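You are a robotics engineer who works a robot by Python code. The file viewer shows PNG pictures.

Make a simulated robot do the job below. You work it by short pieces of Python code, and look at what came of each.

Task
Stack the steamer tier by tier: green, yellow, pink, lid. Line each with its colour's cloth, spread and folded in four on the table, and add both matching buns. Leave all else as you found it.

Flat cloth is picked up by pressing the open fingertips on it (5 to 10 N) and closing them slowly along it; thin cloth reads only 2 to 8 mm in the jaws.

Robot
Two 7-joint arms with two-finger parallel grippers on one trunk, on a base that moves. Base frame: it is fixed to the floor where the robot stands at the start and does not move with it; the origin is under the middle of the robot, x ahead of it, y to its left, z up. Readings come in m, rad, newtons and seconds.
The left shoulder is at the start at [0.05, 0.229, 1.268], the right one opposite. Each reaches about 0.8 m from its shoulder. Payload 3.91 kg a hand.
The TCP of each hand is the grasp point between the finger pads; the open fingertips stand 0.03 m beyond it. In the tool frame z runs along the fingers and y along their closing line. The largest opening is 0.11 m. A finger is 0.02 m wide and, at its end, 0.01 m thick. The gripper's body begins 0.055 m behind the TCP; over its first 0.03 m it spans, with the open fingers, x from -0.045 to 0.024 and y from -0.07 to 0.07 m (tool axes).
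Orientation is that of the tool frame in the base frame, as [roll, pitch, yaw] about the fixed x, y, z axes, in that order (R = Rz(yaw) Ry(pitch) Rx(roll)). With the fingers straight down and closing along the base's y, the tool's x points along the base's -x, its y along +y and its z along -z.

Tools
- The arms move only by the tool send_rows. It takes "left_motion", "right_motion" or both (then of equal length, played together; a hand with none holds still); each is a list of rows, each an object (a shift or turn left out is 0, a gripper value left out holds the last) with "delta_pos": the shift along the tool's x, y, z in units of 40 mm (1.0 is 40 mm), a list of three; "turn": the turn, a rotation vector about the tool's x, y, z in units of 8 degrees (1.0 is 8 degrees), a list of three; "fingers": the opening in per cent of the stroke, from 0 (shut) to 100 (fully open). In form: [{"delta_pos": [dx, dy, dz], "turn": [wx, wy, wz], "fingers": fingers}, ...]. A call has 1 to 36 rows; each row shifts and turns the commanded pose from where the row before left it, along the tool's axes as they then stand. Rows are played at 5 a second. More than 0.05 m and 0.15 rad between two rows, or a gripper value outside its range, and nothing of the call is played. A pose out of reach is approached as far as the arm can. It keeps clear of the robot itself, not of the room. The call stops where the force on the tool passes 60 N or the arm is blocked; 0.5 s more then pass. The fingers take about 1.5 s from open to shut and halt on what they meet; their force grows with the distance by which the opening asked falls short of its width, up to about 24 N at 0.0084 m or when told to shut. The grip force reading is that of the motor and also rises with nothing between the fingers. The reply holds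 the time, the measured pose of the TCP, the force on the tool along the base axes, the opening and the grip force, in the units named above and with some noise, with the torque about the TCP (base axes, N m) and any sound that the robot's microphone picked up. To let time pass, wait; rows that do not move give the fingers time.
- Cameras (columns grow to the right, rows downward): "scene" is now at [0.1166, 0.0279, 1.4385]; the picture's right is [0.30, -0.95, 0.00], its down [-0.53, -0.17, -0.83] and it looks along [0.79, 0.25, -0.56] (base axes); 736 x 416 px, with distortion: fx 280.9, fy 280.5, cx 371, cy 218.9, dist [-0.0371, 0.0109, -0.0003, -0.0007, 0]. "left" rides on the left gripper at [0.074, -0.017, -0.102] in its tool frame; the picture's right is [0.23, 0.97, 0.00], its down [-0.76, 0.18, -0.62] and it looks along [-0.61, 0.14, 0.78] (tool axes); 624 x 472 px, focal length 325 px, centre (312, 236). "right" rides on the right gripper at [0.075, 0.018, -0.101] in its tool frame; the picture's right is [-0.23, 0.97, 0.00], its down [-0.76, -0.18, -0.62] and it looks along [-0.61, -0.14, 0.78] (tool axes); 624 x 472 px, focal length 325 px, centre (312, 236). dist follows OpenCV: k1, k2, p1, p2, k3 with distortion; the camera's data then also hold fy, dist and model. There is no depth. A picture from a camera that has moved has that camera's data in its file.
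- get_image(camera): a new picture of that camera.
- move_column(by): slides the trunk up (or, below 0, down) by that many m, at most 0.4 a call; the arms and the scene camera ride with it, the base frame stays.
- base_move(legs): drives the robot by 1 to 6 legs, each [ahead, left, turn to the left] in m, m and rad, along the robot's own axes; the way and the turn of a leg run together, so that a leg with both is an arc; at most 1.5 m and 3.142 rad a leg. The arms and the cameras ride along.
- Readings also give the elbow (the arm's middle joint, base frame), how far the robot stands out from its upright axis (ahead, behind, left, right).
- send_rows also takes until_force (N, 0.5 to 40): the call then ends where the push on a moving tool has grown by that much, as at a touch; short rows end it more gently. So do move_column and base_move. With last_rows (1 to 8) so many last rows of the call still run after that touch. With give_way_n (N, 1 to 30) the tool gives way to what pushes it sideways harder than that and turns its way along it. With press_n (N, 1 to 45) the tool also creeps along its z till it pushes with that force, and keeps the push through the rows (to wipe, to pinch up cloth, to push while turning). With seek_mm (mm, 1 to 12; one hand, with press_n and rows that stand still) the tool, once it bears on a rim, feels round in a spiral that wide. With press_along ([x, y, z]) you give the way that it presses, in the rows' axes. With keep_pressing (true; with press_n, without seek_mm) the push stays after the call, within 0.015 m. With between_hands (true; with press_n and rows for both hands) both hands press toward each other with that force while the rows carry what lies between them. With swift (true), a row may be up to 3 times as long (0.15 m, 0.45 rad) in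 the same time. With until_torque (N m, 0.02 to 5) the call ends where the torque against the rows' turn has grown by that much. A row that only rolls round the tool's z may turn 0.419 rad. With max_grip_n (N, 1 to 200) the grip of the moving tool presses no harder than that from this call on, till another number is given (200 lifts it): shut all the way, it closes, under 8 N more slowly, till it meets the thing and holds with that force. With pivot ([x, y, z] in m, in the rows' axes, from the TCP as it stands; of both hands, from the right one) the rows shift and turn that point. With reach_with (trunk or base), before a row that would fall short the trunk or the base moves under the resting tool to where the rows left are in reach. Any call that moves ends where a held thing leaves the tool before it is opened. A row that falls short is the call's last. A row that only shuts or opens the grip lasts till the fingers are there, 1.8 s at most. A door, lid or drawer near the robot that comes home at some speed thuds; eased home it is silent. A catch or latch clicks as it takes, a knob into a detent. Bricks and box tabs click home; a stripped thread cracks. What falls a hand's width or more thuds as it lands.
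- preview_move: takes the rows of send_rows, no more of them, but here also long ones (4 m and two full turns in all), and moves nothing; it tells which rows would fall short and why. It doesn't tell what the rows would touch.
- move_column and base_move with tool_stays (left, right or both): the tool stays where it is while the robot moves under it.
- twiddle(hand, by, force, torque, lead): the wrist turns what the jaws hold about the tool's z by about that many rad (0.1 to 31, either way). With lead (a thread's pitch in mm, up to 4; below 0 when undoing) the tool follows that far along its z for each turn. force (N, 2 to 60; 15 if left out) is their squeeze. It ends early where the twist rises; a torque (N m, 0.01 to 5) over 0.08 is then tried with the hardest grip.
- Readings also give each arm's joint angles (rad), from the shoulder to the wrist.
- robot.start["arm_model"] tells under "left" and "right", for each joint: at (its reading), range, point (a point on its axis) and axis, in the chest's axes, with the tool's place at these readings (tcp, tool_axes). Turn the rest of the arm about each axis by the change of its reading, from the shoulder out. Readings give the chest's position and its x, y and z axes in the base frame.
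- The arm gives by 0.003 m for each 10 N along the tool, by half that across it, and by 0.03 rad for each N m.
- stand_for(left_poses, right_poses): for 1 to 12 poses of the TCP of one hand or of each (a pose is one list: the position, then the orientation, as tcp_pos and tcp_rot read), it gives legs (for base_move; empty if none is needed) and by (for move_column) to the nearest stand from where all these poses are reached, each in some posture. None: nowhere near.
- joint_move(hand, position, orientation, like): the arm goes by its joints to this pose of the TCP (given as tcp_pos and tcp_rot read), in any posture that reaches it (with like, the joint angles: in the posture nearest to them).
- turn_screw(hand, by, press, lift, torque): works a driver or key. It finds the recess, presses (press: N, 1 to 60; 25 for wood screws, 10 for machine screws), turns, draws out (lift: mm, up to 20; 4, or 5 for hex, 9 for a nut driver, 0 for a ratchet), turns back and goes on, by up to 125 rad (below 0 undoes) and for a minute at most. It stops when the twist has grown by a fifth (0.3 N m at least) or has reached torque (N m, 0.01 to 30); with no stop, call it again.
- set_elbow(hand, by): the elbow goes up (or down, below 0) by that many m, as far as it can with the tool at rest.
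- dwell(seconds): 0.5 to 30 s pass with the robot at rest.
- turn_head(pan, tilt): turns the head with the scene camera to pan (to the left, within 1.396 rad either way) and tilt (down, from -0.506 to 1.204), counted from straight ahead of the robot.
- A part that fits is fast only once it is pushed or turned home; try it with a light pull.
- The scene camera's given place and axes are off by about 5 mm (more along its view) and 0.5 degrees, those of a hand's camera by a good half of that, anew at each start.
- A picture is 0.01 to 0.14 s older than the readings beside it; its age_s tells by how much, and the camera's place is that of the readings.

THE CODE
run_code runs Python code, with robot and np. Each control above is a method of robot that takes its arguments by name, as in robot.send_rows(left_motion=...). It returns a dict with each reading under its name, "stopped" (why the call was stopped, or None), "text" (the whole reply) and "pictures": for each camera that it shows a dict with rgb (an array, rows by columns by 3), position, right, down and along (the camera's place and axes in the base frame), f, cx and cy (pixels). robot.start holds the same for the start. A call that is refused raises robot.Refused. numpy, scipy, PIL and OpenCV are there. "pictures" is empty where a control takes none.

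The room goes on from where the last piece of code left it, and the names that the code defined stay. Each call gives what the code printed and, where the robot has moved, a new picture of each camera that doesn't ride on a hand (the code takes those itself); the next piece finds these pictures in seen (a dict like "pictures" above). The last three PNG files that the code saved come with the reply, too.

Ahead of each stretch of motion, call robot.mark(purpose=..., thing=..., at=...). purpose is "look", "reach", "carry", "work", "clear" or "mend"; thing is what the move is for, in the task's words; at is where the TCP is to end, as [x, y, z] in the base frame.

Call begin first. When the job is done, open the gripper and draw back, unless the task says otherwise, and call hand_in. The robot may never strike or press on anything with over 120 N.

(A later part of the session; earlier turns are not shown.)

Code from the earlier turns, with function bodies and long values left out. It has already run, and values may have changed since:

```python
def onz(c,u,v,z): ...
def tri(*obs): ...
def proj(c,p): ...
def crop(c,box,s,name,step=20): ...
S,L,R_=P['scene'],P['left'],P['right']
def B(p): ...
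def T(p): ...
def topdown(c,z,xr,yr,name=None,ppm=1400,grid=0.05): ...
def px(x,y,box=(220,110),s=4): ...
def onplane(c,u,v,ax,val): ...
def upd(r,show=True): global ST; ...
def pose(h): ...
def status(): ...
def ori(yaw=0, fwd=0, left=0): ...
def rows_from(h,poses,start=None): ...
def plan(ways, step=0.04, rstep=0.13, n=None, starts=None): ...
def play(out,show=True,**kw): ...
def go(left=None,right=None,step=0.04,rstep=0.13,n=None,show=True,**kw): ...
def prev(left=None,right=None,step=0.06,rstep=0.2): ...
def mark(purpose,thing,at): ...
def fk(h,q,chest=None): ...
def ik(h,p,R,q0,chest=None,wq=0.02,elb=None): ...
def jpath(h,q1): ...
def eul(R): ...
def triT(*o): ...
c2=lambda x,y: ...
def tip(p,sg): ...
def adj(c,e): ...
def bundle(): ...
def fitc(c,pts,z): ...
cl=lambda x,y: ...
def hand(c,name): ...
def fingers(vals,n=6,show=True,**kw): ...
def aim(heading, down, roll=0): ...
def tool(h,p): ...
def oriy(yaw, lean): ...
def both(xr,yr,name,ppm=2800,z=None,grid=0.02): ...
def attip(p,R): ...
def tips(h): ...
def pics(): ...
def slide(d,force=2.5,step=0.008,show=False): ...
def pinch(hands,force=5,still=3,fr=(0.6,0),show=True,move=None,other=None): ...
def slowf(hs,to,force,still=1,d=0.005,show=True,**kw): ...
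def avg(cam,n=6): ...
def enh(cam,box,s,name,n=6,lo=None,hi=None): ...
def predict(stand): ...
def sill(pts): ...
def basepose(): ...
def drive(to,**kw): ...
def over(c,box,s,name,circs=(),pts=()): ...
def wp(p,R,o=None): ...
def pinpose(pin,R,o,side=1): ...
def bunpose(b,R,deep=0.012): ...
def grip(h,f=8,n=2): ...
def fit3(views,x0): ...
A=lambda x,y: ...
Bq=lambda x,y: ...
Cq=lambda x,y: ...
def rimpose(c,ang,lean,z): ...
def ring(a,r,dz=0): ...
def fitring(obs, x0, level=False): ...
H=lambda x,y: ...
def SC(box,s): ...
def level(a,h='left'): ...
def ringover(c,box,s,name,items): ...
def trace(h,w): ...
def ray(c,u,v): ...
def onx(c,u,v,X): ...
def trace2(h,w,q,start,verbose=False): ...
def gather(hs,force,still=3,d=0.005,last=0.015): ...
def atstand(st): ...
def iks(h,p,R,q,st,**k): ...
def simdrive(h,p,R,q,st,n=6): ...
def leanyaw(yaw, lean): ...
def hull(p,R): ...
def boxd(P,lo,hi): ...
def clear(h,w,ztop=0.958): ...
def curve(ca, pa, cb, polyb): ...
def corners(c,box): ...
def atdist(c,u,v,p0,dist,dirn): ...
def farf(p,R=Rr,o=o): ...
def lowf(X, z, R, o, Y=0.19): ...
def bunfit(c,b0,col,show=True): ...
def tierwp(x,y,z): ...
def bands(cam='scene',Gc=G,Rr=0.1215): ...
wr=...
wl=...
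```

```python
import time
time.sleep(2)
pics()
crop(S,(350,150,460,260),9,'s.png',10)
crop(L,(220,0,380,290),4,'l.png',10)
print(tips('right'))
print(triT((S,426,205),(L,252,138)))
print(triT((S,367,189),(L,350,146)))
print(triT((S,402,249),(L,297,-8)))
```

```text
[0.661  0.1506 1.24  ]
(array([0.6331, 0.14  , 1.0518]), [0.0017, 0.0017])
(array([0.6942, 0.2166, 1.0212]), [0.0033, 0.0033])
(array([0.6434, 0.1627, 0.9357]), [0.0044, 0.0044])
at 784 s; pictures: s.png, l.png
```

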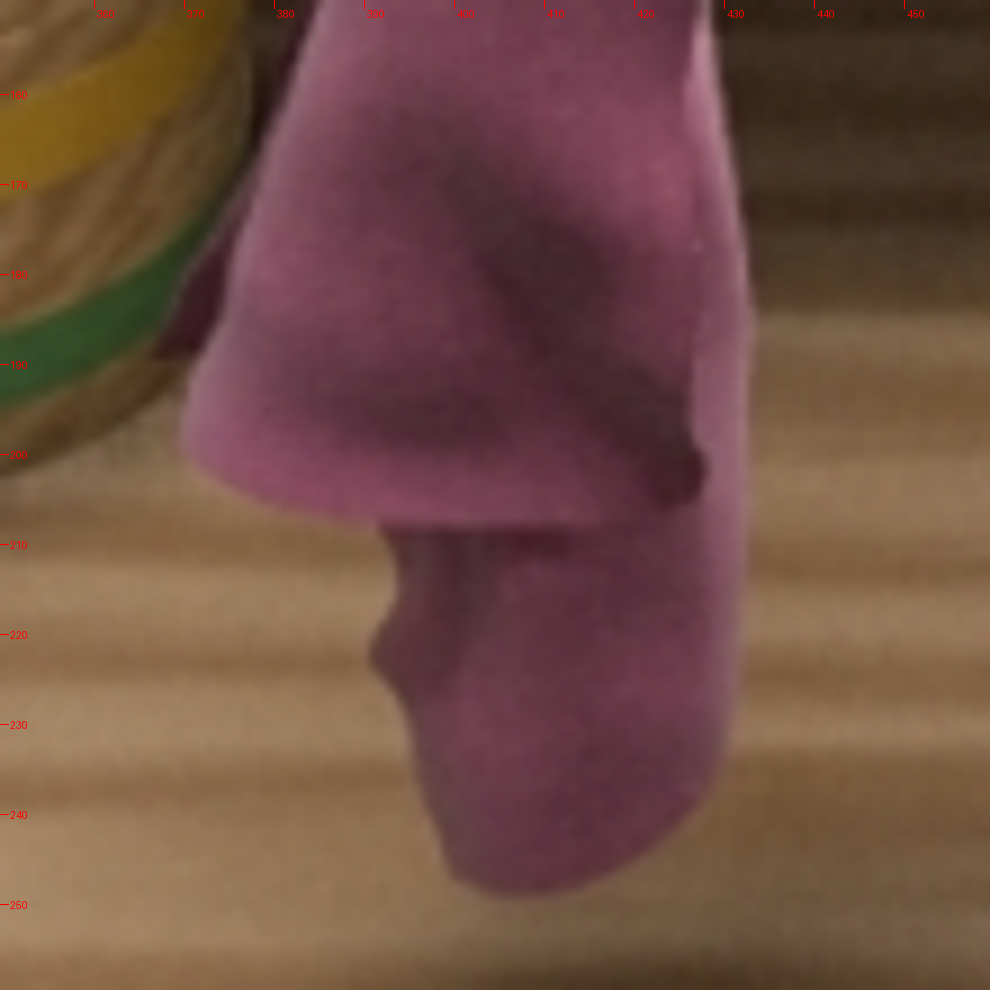

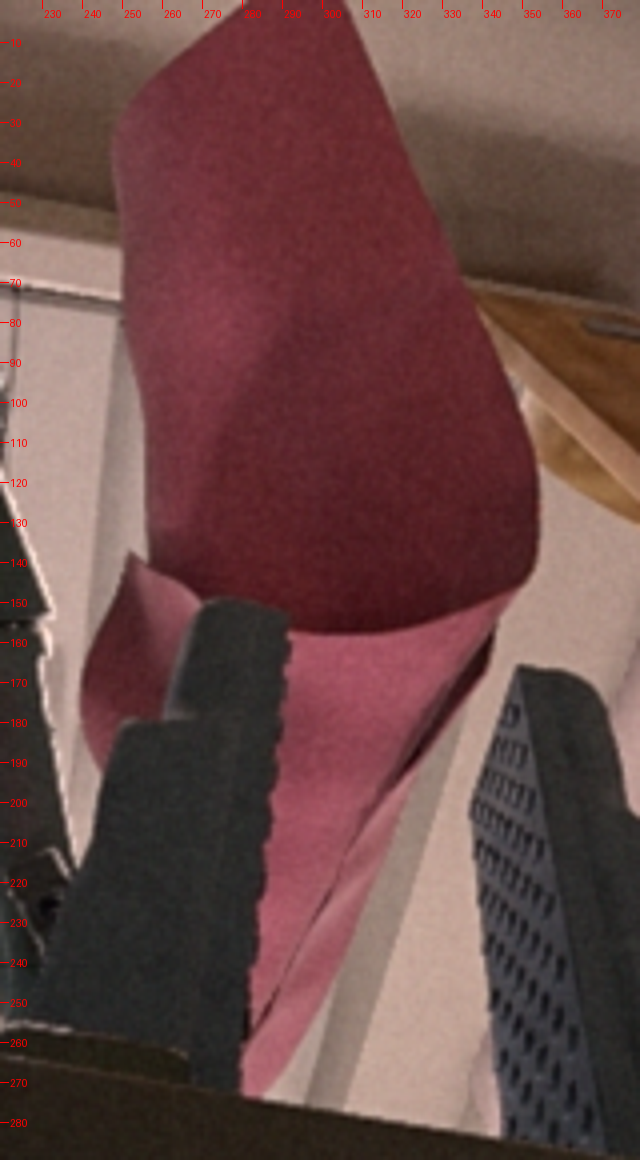

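```python
def match(c1,u,v,c2,pts):
    out=[(triT((c1,u,v),(c2,a,b)),a,b) for a,b in pts];out.sort(key=lambda x:x[0][1][0]);return out[0]
Sl=[(400,247),(398,241),(396,235),(395,230),(393,226),(390.5,222),(393,218),(394,214),(392,208)]
Sr=[(405,249),(410,249),(415,248),(420,245),(425,241),(429,235),(430,228),(431,220),(432,205)]
def dens(P,n=6):
    P=np.array(P,float);return np.vstack([np.linspace(P[i],P[i+1],n) for i in range(len(P)-1)])
for u,v in[(305,0),(316,25),(326,50),(337,75),(347,100)]: print('A',u,v,match(L,u,v,S,dens(Sl)))
for u,v in[(278,0),(265,11),(252,22),(248,35)]: print('B',u,v,match(L,u,v,S,dens(Sr)))
```

```text
A 305 0 ((array([0.6519, 0.1677, 0.9407]), [0.0002, 0.0002]), np.float64(398.0), np.float64(241.0))
A 316 25 ((array([0.6619, 0.1719, 0.9528]), [0.0001, 0.0001]), np.float64(395.4), np.float64(232.0))
A 326 50 ((array([0.6705, 0.1785, 0.9654]), [0.0, 0.0]), np.float64(391.5), np.float64(223.6))
A 337 75 ((array([0.6847, 0.1755, 0.9805]), [0.0005, 0.0005]), np.float64(393.2), np.float64(211.6))
A 347 100 ((array([0.6902, 0.181 , 0.9915]), [0.0067, 0.0067]), np.float64(392.0), np.float64(208.0))
B 278 0 ((array([0.6451, 0.1231, 0.9475]), [0.0002, 0.0002]), np.float64(425.0), np.float64(241.0))
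B 265 11 ((array([0.6345, 0.1311, 0.9557]), [0.0001, 0.0001]), np.float64(422.0), np.float64(243.4))
B 252 22 ((array([0.6207, 0.158 , 0.9612]), [0.0001, 0.0001]), np.float64(407.0), np.float64(249.0))
B 248 35 ((array([0.6227, 0.1354, 0.9728]), [0.0002, 0.0002]), np.float64(422.0), np.float64(243.4))
at 784 s; pictures: none, as the robot has not moved
```

```python
print(match(S,367,189,L,dens([(352,140),(345,150),(343,158),(341,166),(330,182),(318,198)])))
print(match(S,372,178,L,dens([(352,140),(345,150),(343,158),(341,166),(330,182),(318,198),(300,225)])))
print(match(S,369.5,198,L,dens([(290,158),(310,158),(330,154),(345,149),(352,142)])))
print(match(S,380,205,L,dens([(265,148),(290,158),(310,158),(330,154),(345,149),(352,142)])))
enh('left',(290,110,370,230),8,'l.png',n=4)
hand(R_,'r.png')
```

```text
((array([0.6879, 0.2186, 1.0306]), [0.0002, 0.0002]), np.float64(342.2), np.float64(161.2))
((array([0.687 , 0.211 , 1.0537]), [0.0001, 0.0001]), np.float64(330.0), np.float64(182.0))
((array([0.671 , 0.2157, 1.0282]), [0.0002, 0.0002]), np.float64(322.0), np.float64(155.6))
((array([0.6472, 0.2015, 1.0376]), [0.0004, 0.0004]), np.float64(285.0), np.float64(156.0))
at 784 s; pictures: l.png, r.png
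```

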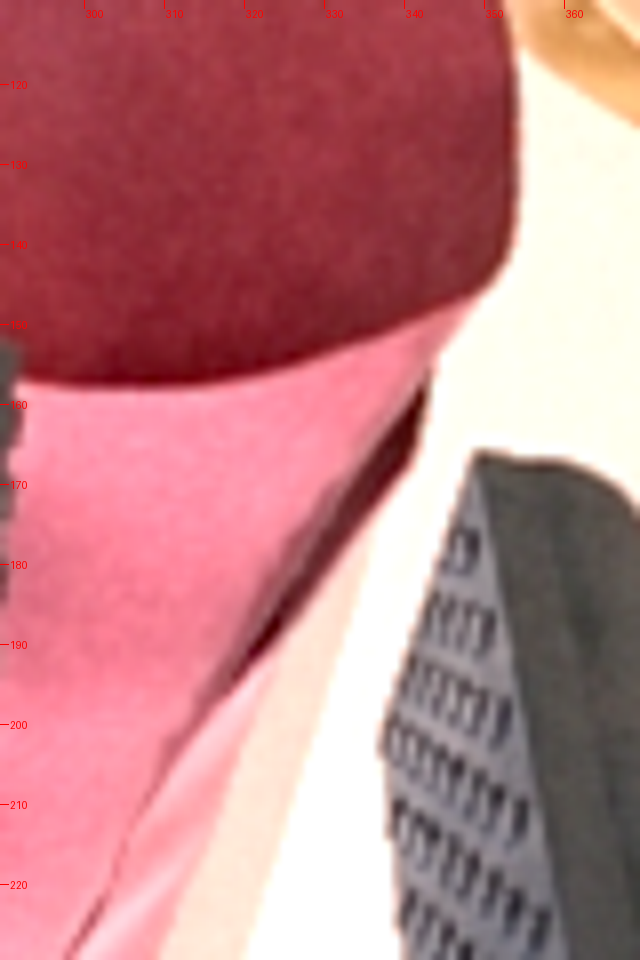

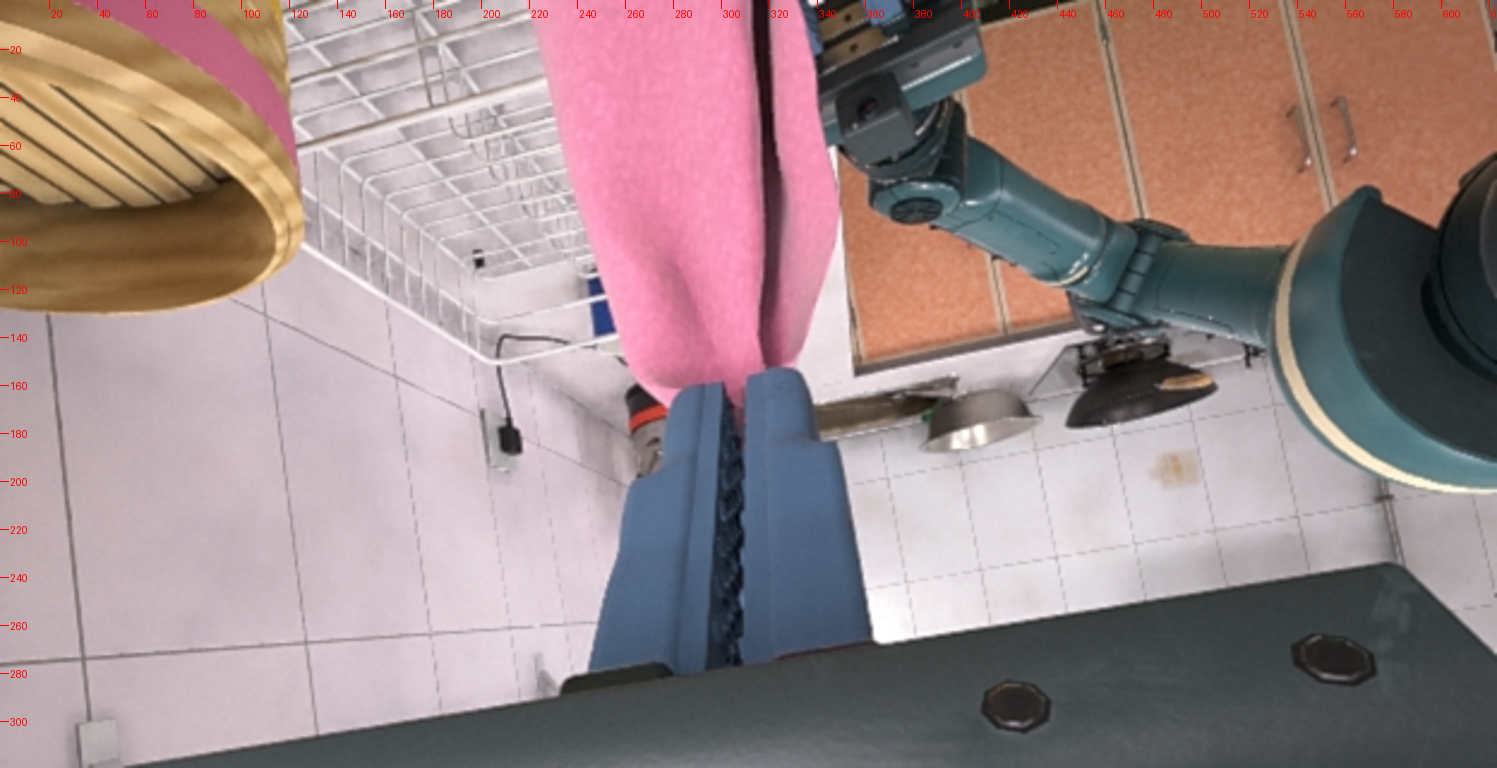

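```python
wr=[wp((0.665,0.15,1.245),aim(86,44,62)),wp((0.67,0.15,1.25),aim(82,45,125))]
wl=[wp((0.62,0.295,0.995),aim(-62,-8)),wp((0.61,0.285,0.99),aim(-52,-18))]
trace('right',wr);trace('left',wl);prev(left=wl,right=wr)
mark('reach','pink cloth corner',wl[-1][0])
go(left=wl,right=wr,rstep=0.135)
time.sleep(2.5)
pics()
hand(L,'l.png')
crop(S,(320,100,480,270),6,'s.png',10)
```

```text
right sill 0.146 err 0.0 0.0 end q [ 1.57  0.76 -0.77  1.87  2.   -1.55  2.04] elbow [ 0.558 -0.2    1.196] wrist [ 0.648 -0.004  1.406]
left sill 0.789 err 0.0 0.0 end q [-0.39  0.56 -0.39  2.22  2.65 -0.4  -2.28] elbow [0.231 0.616 0.928] wrist [0.481 0.45  0.922]
every row is in reach
["left joints allow a turn about the tool's z of: [1.222, -5.411]", "right joints allow a turn about the tool's z of: [1.047, -5.061]", 'stops so far: 1']
t 788.3 stopped None base [0.2693 0.2295] 0.01 chest z 1.1823
  left [0.5919 0.3066 0.9812] z [ 0.59 -0.75  0.31] y [ 0.79  0.62 -0.01] open 0.0239 gf 0.2 F [ 0.1 -0.6  2.4] elb [0.215 0.591 0.92 ] q [-0.43  0.47 -0.32  2.22  2.41 -0.45 -2.07]
  right [0.6676 0.1283 1.2706] z [ 0.1   0.7  -0.71] y [0.65 0.49 0.58] open 0.0024 gf 23.7 F [-0.5  0.2  0.2] elb [ 0.559 -0.2    1.194] q [ 1.56  0.76 -0.76  1.86  1.99 -1.56  2.04]
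at 789 s; pictures: scene, l.png, s.png
```

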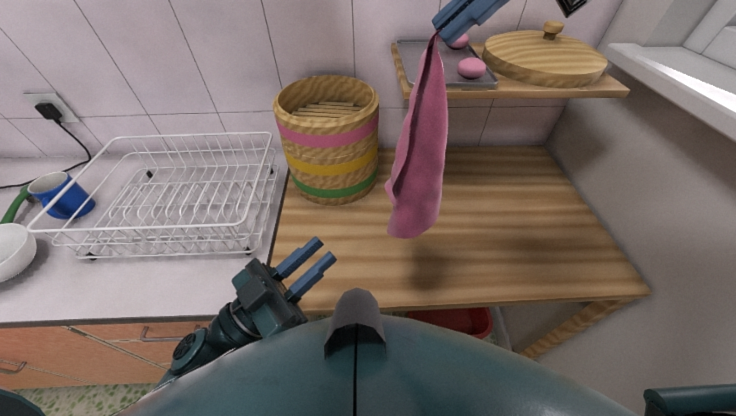

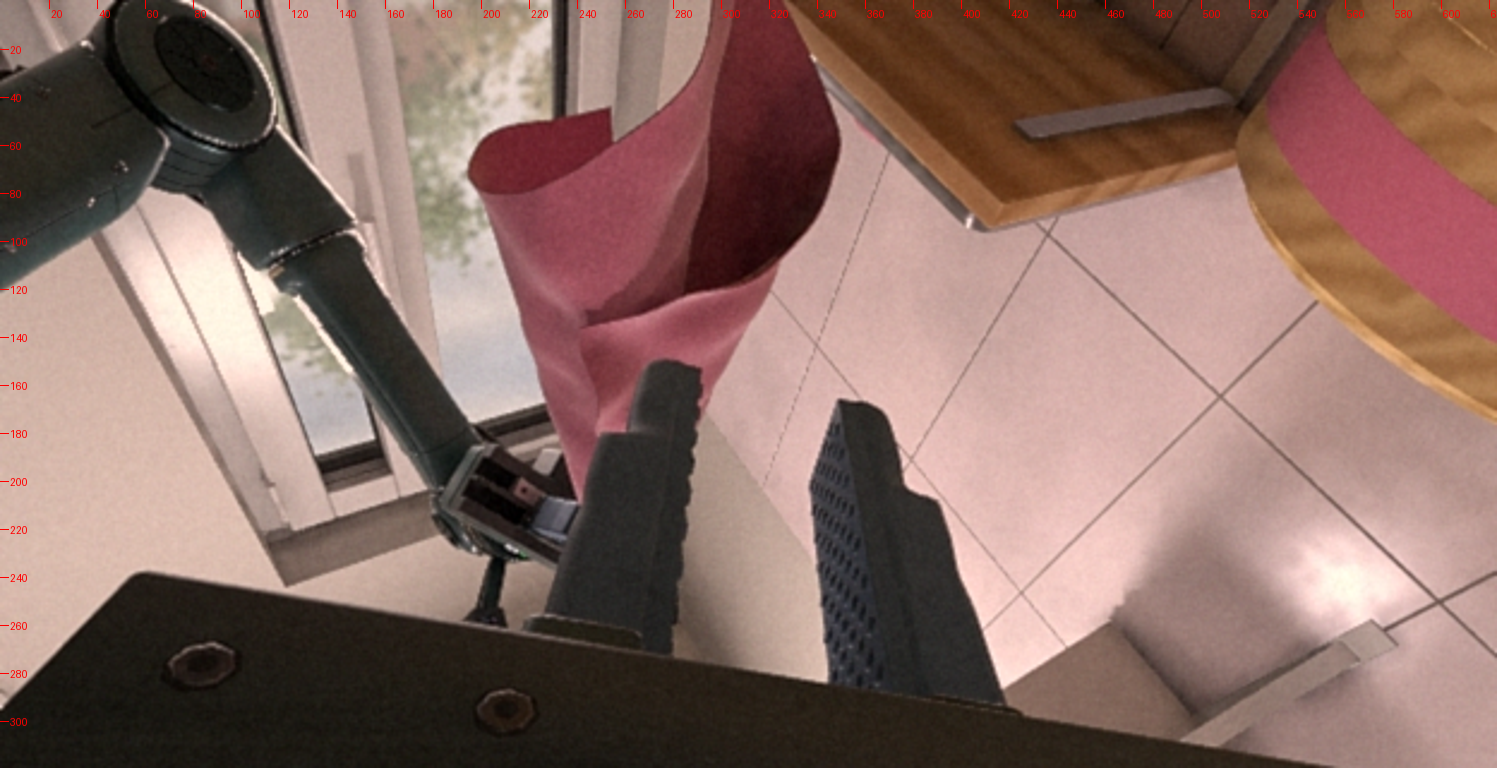

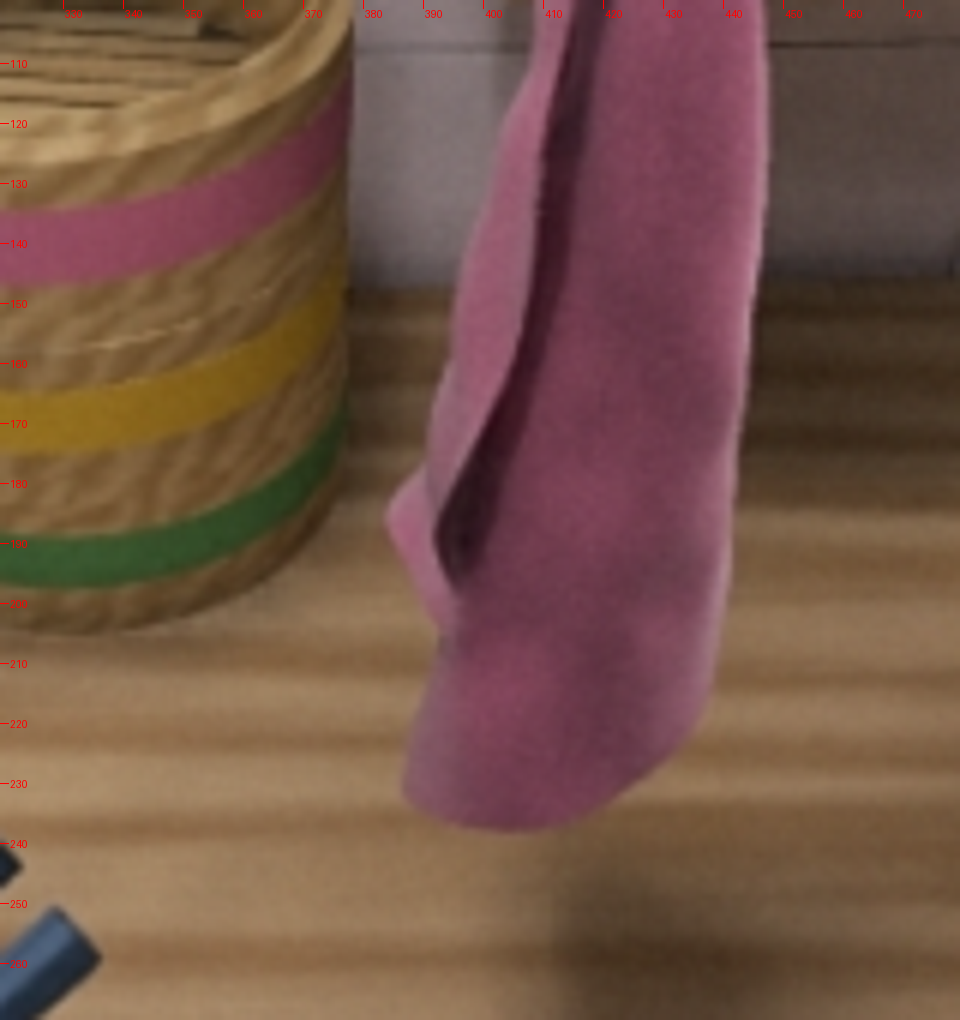

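```python
print(triT((S,396,199),(L,241,135)))
Le=dens([(241,135),(260,132),(280,125),(300,119),(320,111),(335,97),(345,80),(350,60)])
print(match(S,384,186,L,Le)); print(match(S,392,191,L,dens([(241,135),(243,150),(248,170)])))
print(match(S,399,172,L,dens([(241,135),(243,150),(248,170),(247,190)])))
for u,v in[(260,132),(280,125),(300,119)]: print(u,v,T(onz(L,u,v,1.062)))
for h,r in[(82,180),(65,175),(55,170),(45,165)]:
    trace('right',[wp((0.68,0.16,1.25),aim(h,45,r))])
```

```text
(array([0.632 , 0.1789, 1.061 ]), [0.0033, 0.0033])
((array([0.6833, 0.1929, 1.0403]), [0.0002, 0.0002]), np.float64(312.0), np.float64(114.2))
((array([0.63  , 0.1886, 1.0817]), [0.0006, 0.0006]), np.float64(247.0), np.float64(166.0))
((array([0.6365, 0.1808, 1.1073]), [0.0005, 0.0005]), np.float64(247.6), np.float64(178.0))
260 132 [0.6477 0.176  1.062 ]
280 125 [0.6683 0.1738 1.062 ]
300 119 [0.6897 0.1726 1.062 ]
right sill 0.147 err 0.0 0.0 end q [ 1.65  0.77 -0.9   1.83  2.03 -1.48  2.96] elbow [ 0.556 -0.201  1.213] wrist [0.658 0.006 1.406]
right sill 0.143 err 0.0 0.0 end q [ 2.44  0.91 -1.84  1.98  2.28 -0.98  2.98] elbow [ 0.461 -0.23   1.337] wrist [0.614 0.019 1.406]
right sill 0.142 err 0.0001 0.001 end q [ 2.81  0.79 -2.24  2.05  2.4  -0.77  2.98] elbow [ 0.41  -0.207  1.395] wrist [0.591 0.033 1.406]
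right sill 0.141 err 0.005 0.051 end q [ 2.95  0.68 -2.38  2.07  2.46 -0.69  2.98] elbow [ 0.387 -0.183  1.425] wrist [0.582 0.045 1.408]
at 789 s; pictures: none, as the robot has not moved
```

```python
wr=[wp((0.675,0.15,1.255),aim(81,45,178))]
wl=[wp((0.63,0.26,1.01),aim(-52,-20))]
trace('right',wr);trace('left',wl);prev(left=wl,right=wr)
mark('reach','pink cloth corner',wl[-1][0])
go(left=wl,right=wr,rstep=0.12)
time.sleep(2.5)
pics()
hand(L,'l.png')
crop(S,(320,100,480,270),6,'s.png',10)
```

```text
right sill 0.147 err 0.0 0.0 end q [ 1.65  0.8  -0.88  1.85  2.04 -1.49  2.94] elbow [ 0.55  -0.208  1.214] wrist [ 0.651 -0.004  1.411]
left sill 0.765 err 0.0 0.0 end q [-0.3   0.43 -0.41  2.2   2.37 -0.38 -2.03] elbow [0.248 0.58  0.904] wrist [0.503 0.423 0.935]
every row is in reach
["left joints allow a turn about the tool's z of: [1.396, -5.411]", "right joints allow a turn about the tool's z of: [0.175, -5.934]", 'stops so far: 1']
t 790.9 stopped None base [0.2693 0.2295] 0.01 chest z 1.1823
  left [0.6135 0.2825 0.9996] z [ 0.58 -0.74  0.35] y [0.79 0.62 0.01] open 0.0239 gf 0.0 F [-0.4 -0.7  2.3] elb [0.247 0.576 0.903] q [-0.3   0.42 -0.4   2.2   2.36 -0.39 -2.03]
  right [0.6715 0.1287 1.2763] z [ 0.11  0.7  -0.71] y [ 0.99 -0.13  0.03] open 0.0024 gf 24.2 F [-0.5 -0.1  0.1] elb [ 0.55  -0.208  1.213] q [ 1.65  0.8  -0.87  1.85  2.04 -1.49  2.94]
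at 791 s; pictures: scene, l.png, s.png
```

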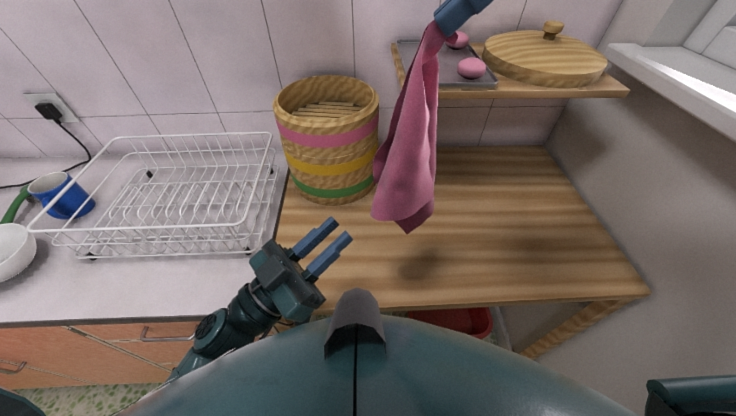

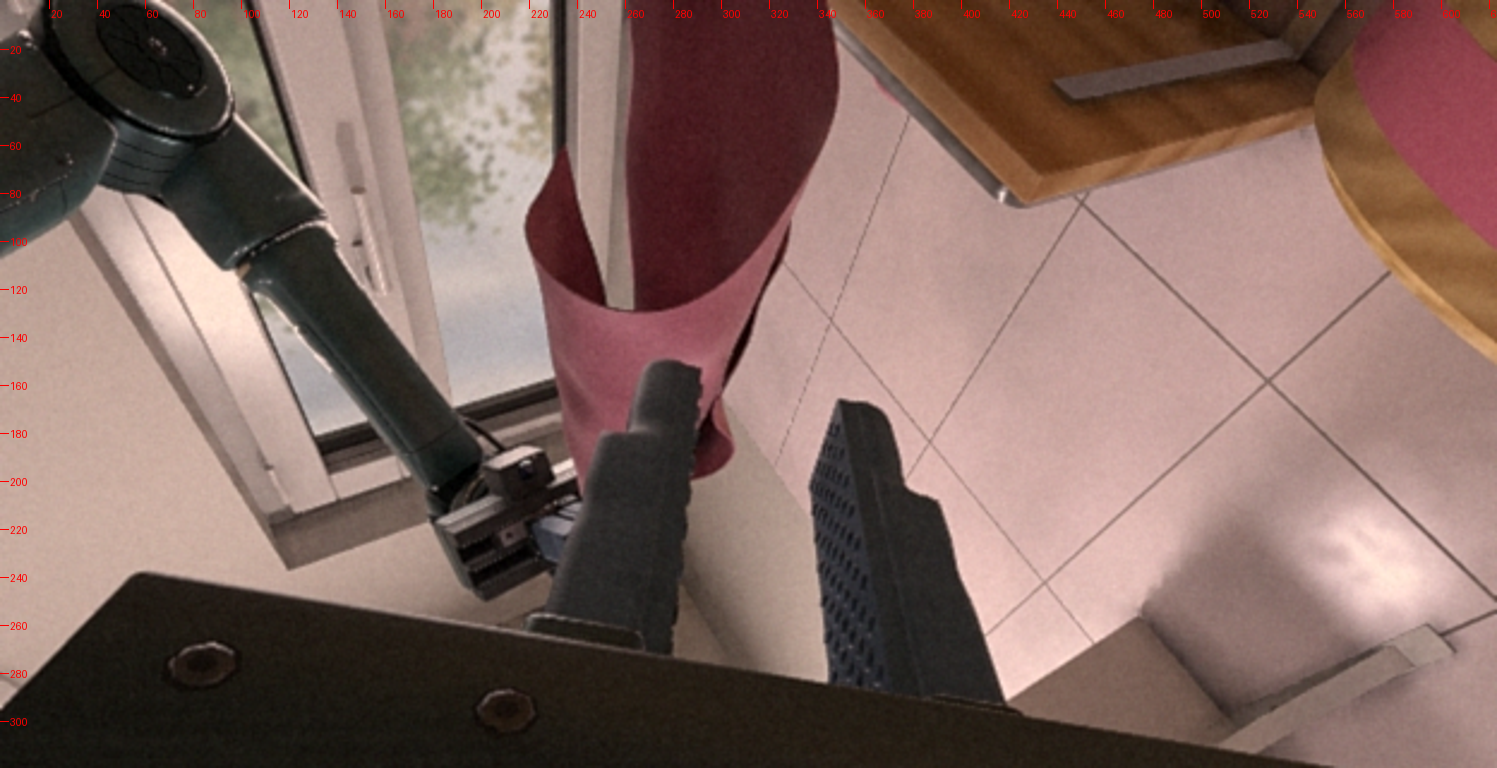

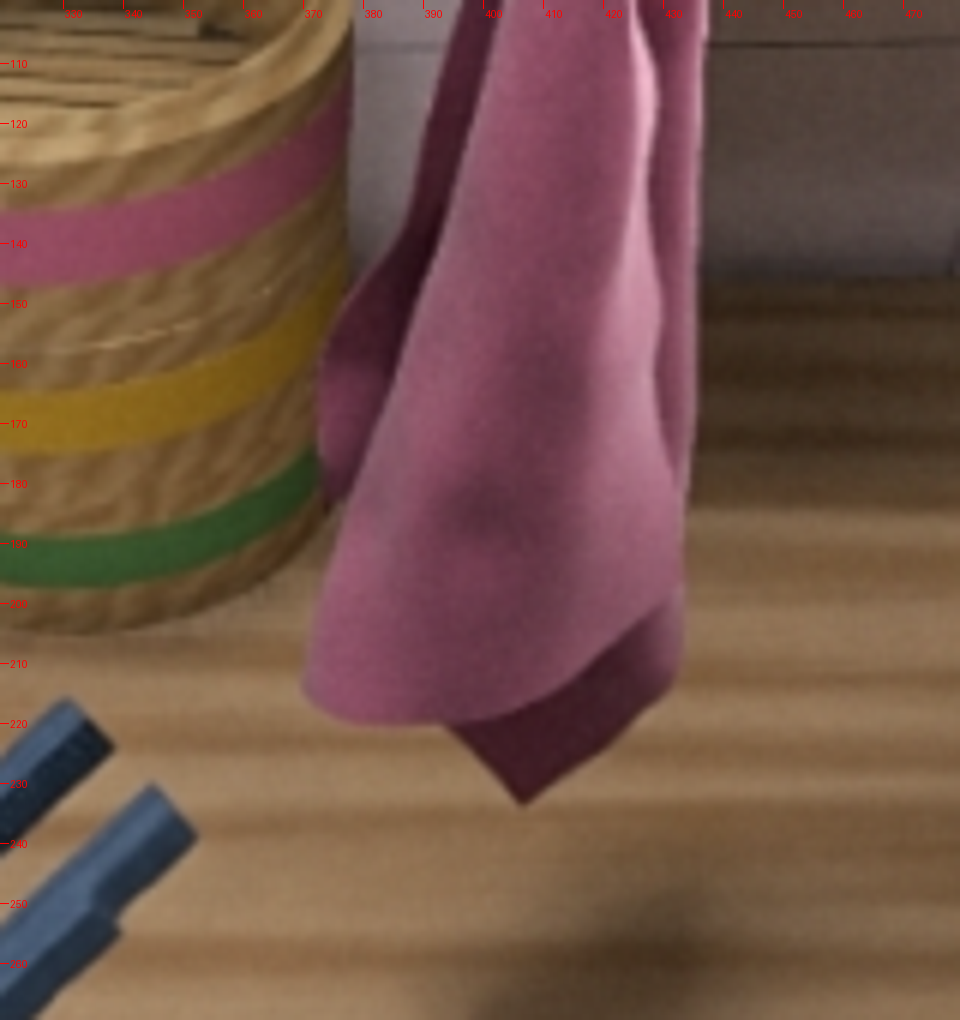

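```python
wr=[wp((0.665,0.15,1.255),aim(81,45,150))]
wl=[wp((0.64,0.265,1.01),aim(-62,-20))]
go(left=wl,right=wr,rstep=0.1)
time.sleep(2.5)
pics()
hand(L,'l.png')
crop(S,(320,100,480,270),6,'s.png',10)
```

```text
["left joints allow a turn about the tool's z of: [1.396, -5.236]", "right joints allow a turn about the tool's z of: [0.524, -5.585]", 'stops so far: 1']
t 793.0 stopped None base [0.2693 0.2295] 0.01 chest z 1.1827
  left [0.6263 0.2902 0.9992] z [ 0.44 -0.83  0.34] y [ 0.88  0.47 -0.  ] open 0.0239 gf 0.1 F [-0.4 -1.   2.4] elb [0.291 0.61  0.913] q [-0.16  0.54 -0.42  2.11  2.44 -0.52 -1.91]
  right [0.6616 0.1291 1.2767] z [ 0.11  0.7  -0.71] y [0.91 0.21 0.35] open 0.0024 gf 24.2 F [-0.1 -0.2  0.3] elb [ 0.555 -0.204  1.205] q [ 1.61  0.78 -0.8   1.88  2.02 -1.53  2.5 ]
at 795 s; pictures: scene, l.png, s.png
```

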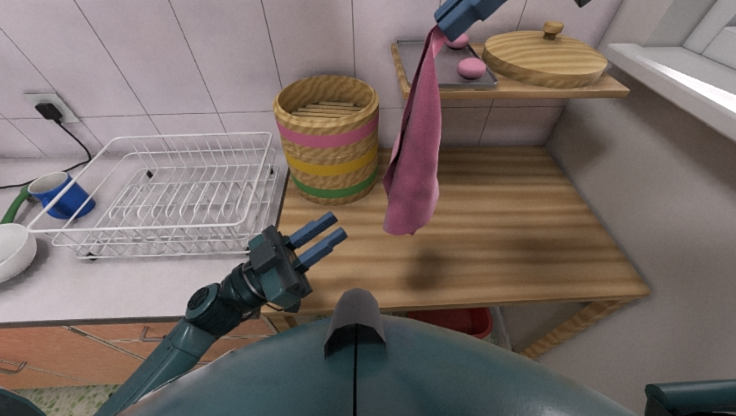

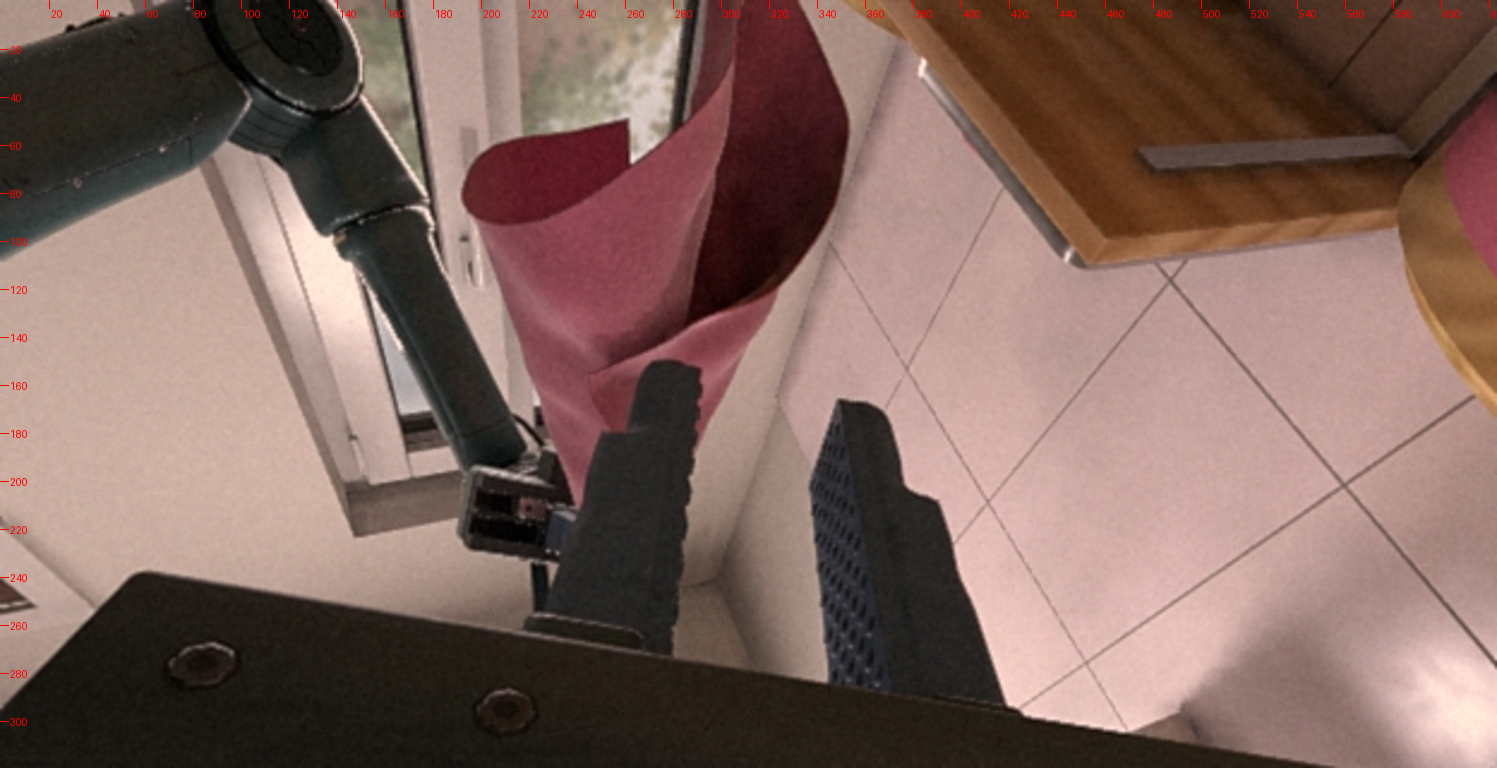

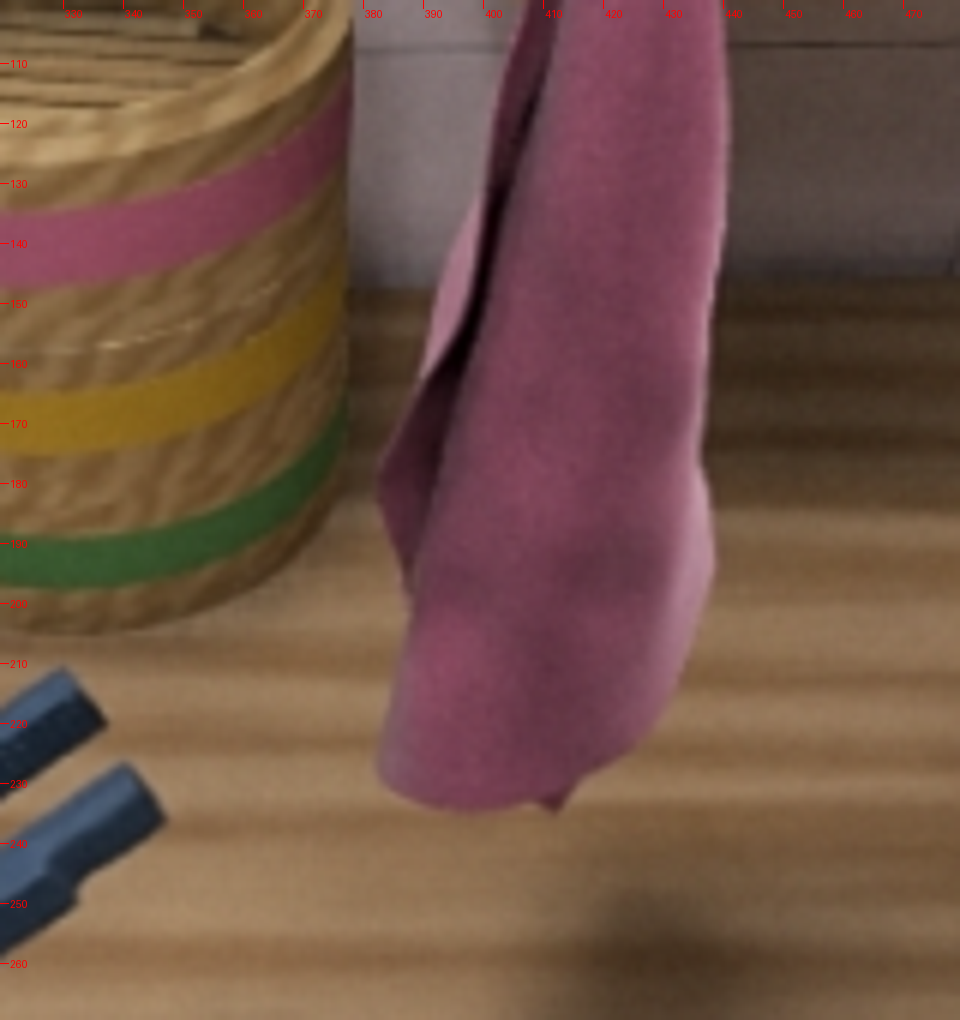

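```python
print(match(L,245,155,S,dens([(382,180),(385,189),(388,198),(391,206)])))
print(match(S,382.5,180,L,dens([(245,155),(249,170),(254,185),(258,200)])))
for u,v in[(245,155),(260,149),(280,138),(300,128),(320,120),(335,103)]: print(u,v,T(onz(L,u,v,1.062)),T(onz(L,u,v,1.05)))
print(match(S,382.5,227,L,dens([(192,80),(200,90),(220,93),(240,85),(260,70),(280,55),(300,32)])))
enh('left',(180,20,370,210),5,'l.png',n=4)
```

```text
((array([0.6316, 0.1922, 1.067 ]), [0.0004, 0.0004]), np.float64(388.0), np.float64(198.0))
((array([0.6374, 0.2004, 1.0944]), [0.0003, 0.0003]), np.float64(254.8), np.float64(188.0))
245 155 [0.6297 0.1963 1.062 ] [0.6257 0.2072 1.05  ]
260 149 [0.6415 0.1929 1.062 ] [0.6367 0.2041 1.05  ]
280 138 [0.6593 0.1853 1.062 ] [0.6532 0.197  1.05  ]
300 128 [0.6783 0.1779 1.062 ] [0.6707 0.1902 1.05  ]
320 120 [0.6979 0.1721 1.062 ] [0.689  0.1848 1.05  ]
335 103 [0.7198 0.1548 1.062 ] [0.7093 0.1687 1.05  ]
((array([0.6389, 0.1969, 0.997 ]), [0.0001, 0.0001]), np.float64(268.0), np.float64(64.0))
at 795 s; pictures: l.png
```

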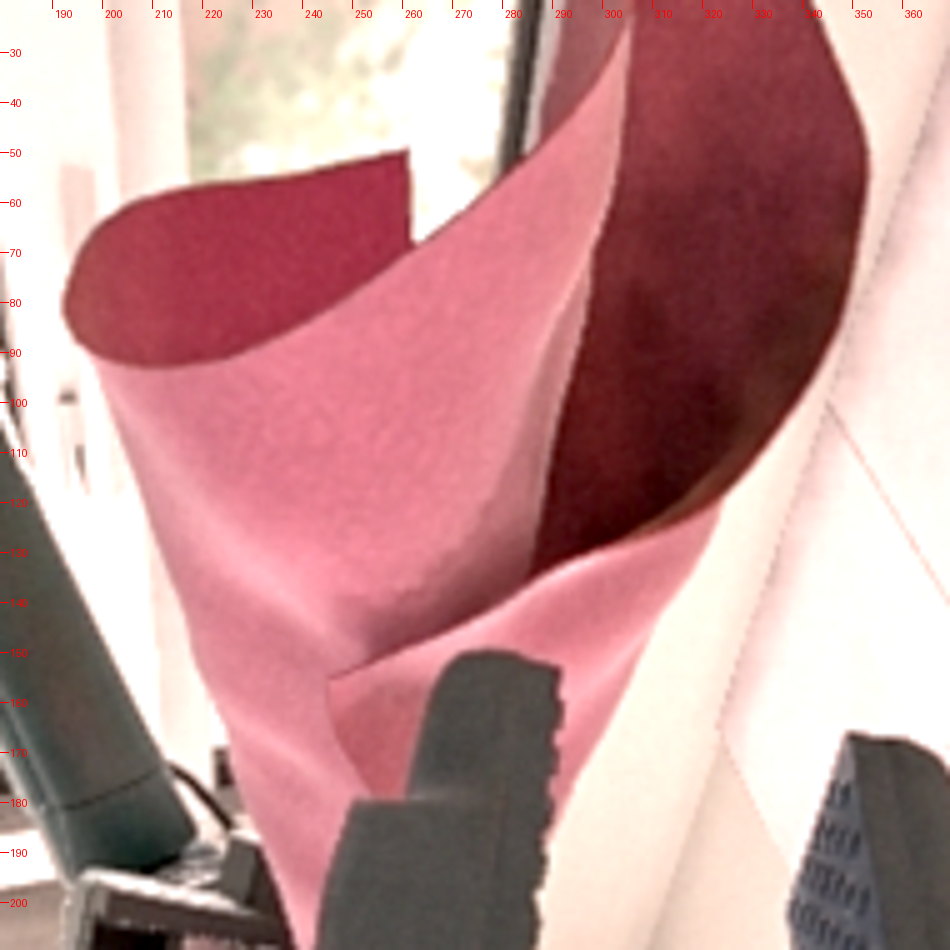

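```python
for h,r in[(66,158),(62,155),(58,152)]:
    trace('right',[wp((0.71,0.17,1.265),aim(h,45,r))])
Rl=aim(-45,-40)
trace('left',[wp((0.675,0.245,1.01),Rl)])
trace('left',[wp((0.675,0.245,1.01),Rl),wp((0.725,0.19,1.08),Rl)])
p=attip(np.array([0.675,0.245,1.01]),Rl);print(hull(p,Rl)[:,2].min())
```

```text
right sill 0.152 err 0.0 0.0 end q [ 1.7   0.71 -0.91  1.83  1.82 -1.47  2.87] elbow [ 0.566 -0.187  1.226] wrist [0.647 0.028 1.421]
right sill 0.151 err 0.0 0.0 end q [ 1.71  0.72 -0.91  1.86  1.78 -1.47  2.9 ] elbow [ 0.564 -0.188  1.229] wrist [0.637 0.033 1.421]
right sill 0.151 err 0.0 0.0 end q [ 1.73  0.72 -0.92  1.89  1.74 -1.47  2.94] elbow [ 0.564 -0.188  1.233] wrist [0.628 0.038 1.421]
left sill 0.724 err 0.0 0.0 end q [-0.22 -0.01 -0.31  1.82  2.53 -0.8  -2.41] elbow [0.268 0.45  0.876] wrist [0.556 0.364 0.869]
left sill 0.653 err 0.0 0.0 end q [-0.   -0.09 -0.42  1.82  2.45 -0.54 -2.34] elbow [0.335 0.423 0.875] wrist [0.606 0.309 0.939]
0.8387560167882242
at 795 s; pictures: none, as the robot has not moved
```

```python
wr=[wp((0.70,0.16,1.275),aim(60,45,153))]
wl=[wp((0.655,0.27,1.025),aim(-48,-32))]
prev(left=wl,right=wr)
go(left=wl,right=wr,rstep=0.07,step=0.015)
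time.sleep(2.5)
pics()
hand(L,'l.png')
crop(S,(320,80,480,250),6,'s.png',10)
```

```text
every row is in reach
["left joints allow a turn about the tool's z of: [0.873, -5.411]", "right joints allow a turn about the tool's z of: [0.0, -5.934]", 'stops so far: 1']
t 797.2 stopped None base [0.2693 0.2295] 0.01 chest z 1.1834
  left [0.6383 0.2889 1.0091] z [ 0.57 -0.63  0.53] y [0.74 0.67 0.  ] open 0.0239 gf 0.1 F [-0.1 -0.9  3.2] elb [0.249 0.509 0.885] q [-0.28  0.18 -0.31  2.04  2.46 -0.62 -2.2 ]
  right [0.6889 0.1418 1.2957] z [ 0.36  0.61 -0.7 ] y [ 0.93 -0.17  0.33] open 0.0024 gf 23.5 F [-0.6  0.2  0.1] elb [ 0.555 -0.197  1.237] q [ 1.75  0.75 -0.92  1.9   1.8  -1.48  2.92]
at 799 s; pictures: scene, l.png, s.png
```

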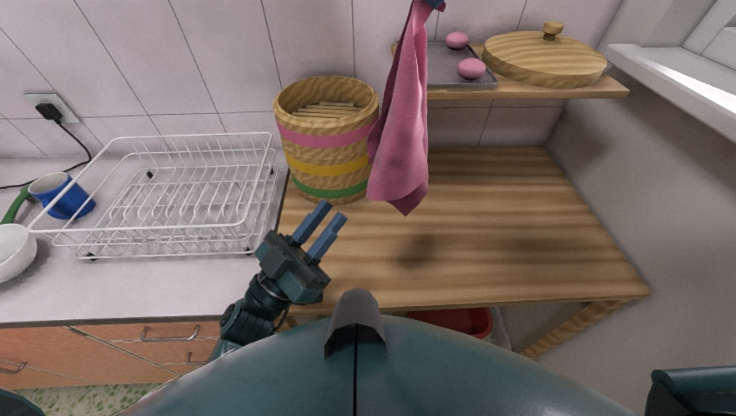

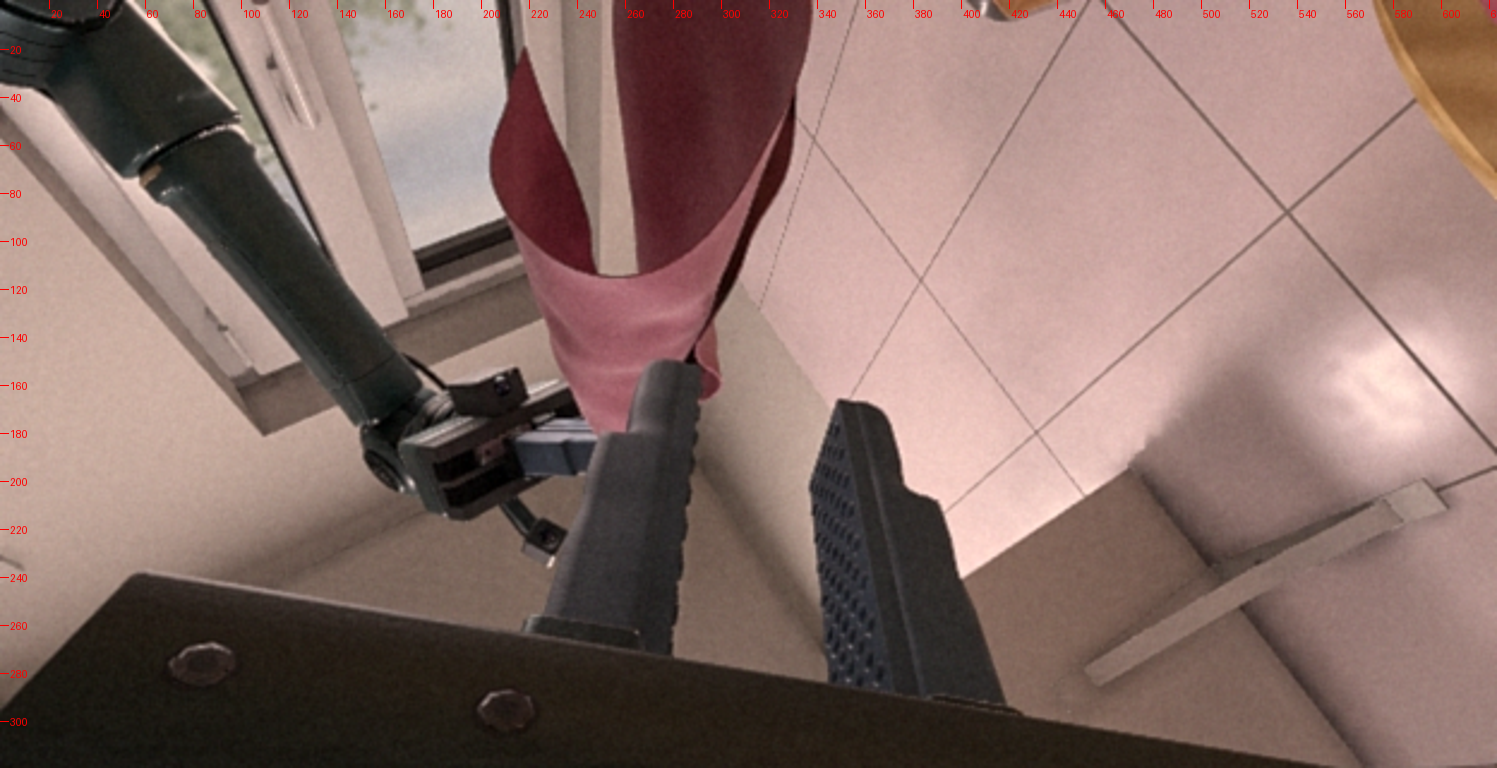

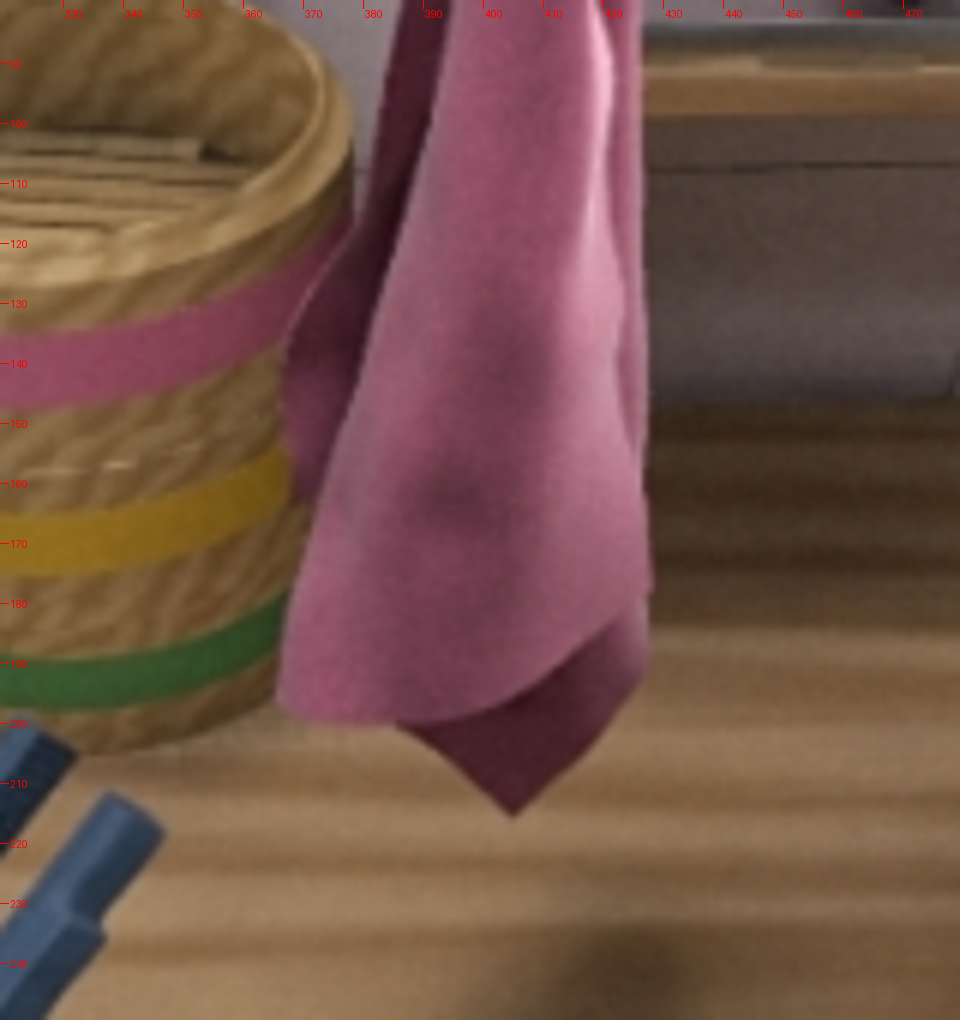

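```python
print(match(S,366,145,L,dens([(289,148),(291,158),(296,165),(300,158),(297,135)])))
print(match(S,368.5,163,L,dens([(292,138),(289,148),(291,158),(296,165)])))
wl=[wp((0.675,0.28,1.06),aim(-66,-20)),wp((0.70,0.275,1.095),aim(-85,-8))]
trace('left',wl)
mark('reach','pink cloth corner',wl[-1][0])
go(left=wl)
pics()
hand(L,'l.png')
crop(S,(300,80,460,250),6,'s.png',10)
```

```text
((array([0.6907, 0.2194, 1.1107]), [0.0002, 0.0002]), np.float64(293.0), np.float64(160.8))
((array([0.6873, 0.2162, 1.0829]), [0.0001, 0.0001]), np.float64(292.0), np.float64(138.0))
left sill 0.767 err 0.0 0.0 end q [ 0.55  0.78 -0.64  1.91  2.46 -0.77 -1.33] elbow [0.448 0.67  0.997] wrist [0.681 0.492 1.064]
["left joints allow a turn about the tool's z of: [1.92, -4.538]", 'stops so far: 1']
t 800.8 stopped None base [0.2693 0.2295] 0.012 chest z 1.1827
  left [0.6969 0.3054 1.0908] z [ 0.09 -0.99  0.14] y [ 1.    0.09 -0.  ] open 0.0239 gf 0.1 F [-1.1 -1.1  1.7] elb [0.446 0.666 0.991] q [ 0.53  0.76 -0.61  1.92  2.43 -0.78 -1.31]
  right [0.6888 0.1417 1.2959] z [ 0.36  0.61 -0.7 ] y [ 0.93 -0.17  0.33] open 0.0024 gf 23.8 F [-0.8  0.5  0.3] elb [ 0.555 -0.196  1.237] q [ 1.75  0.75 -0.92  1.89  1.8  -1.48  2.91]
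at 801 s; pictures: scene, l.png, s.png
```

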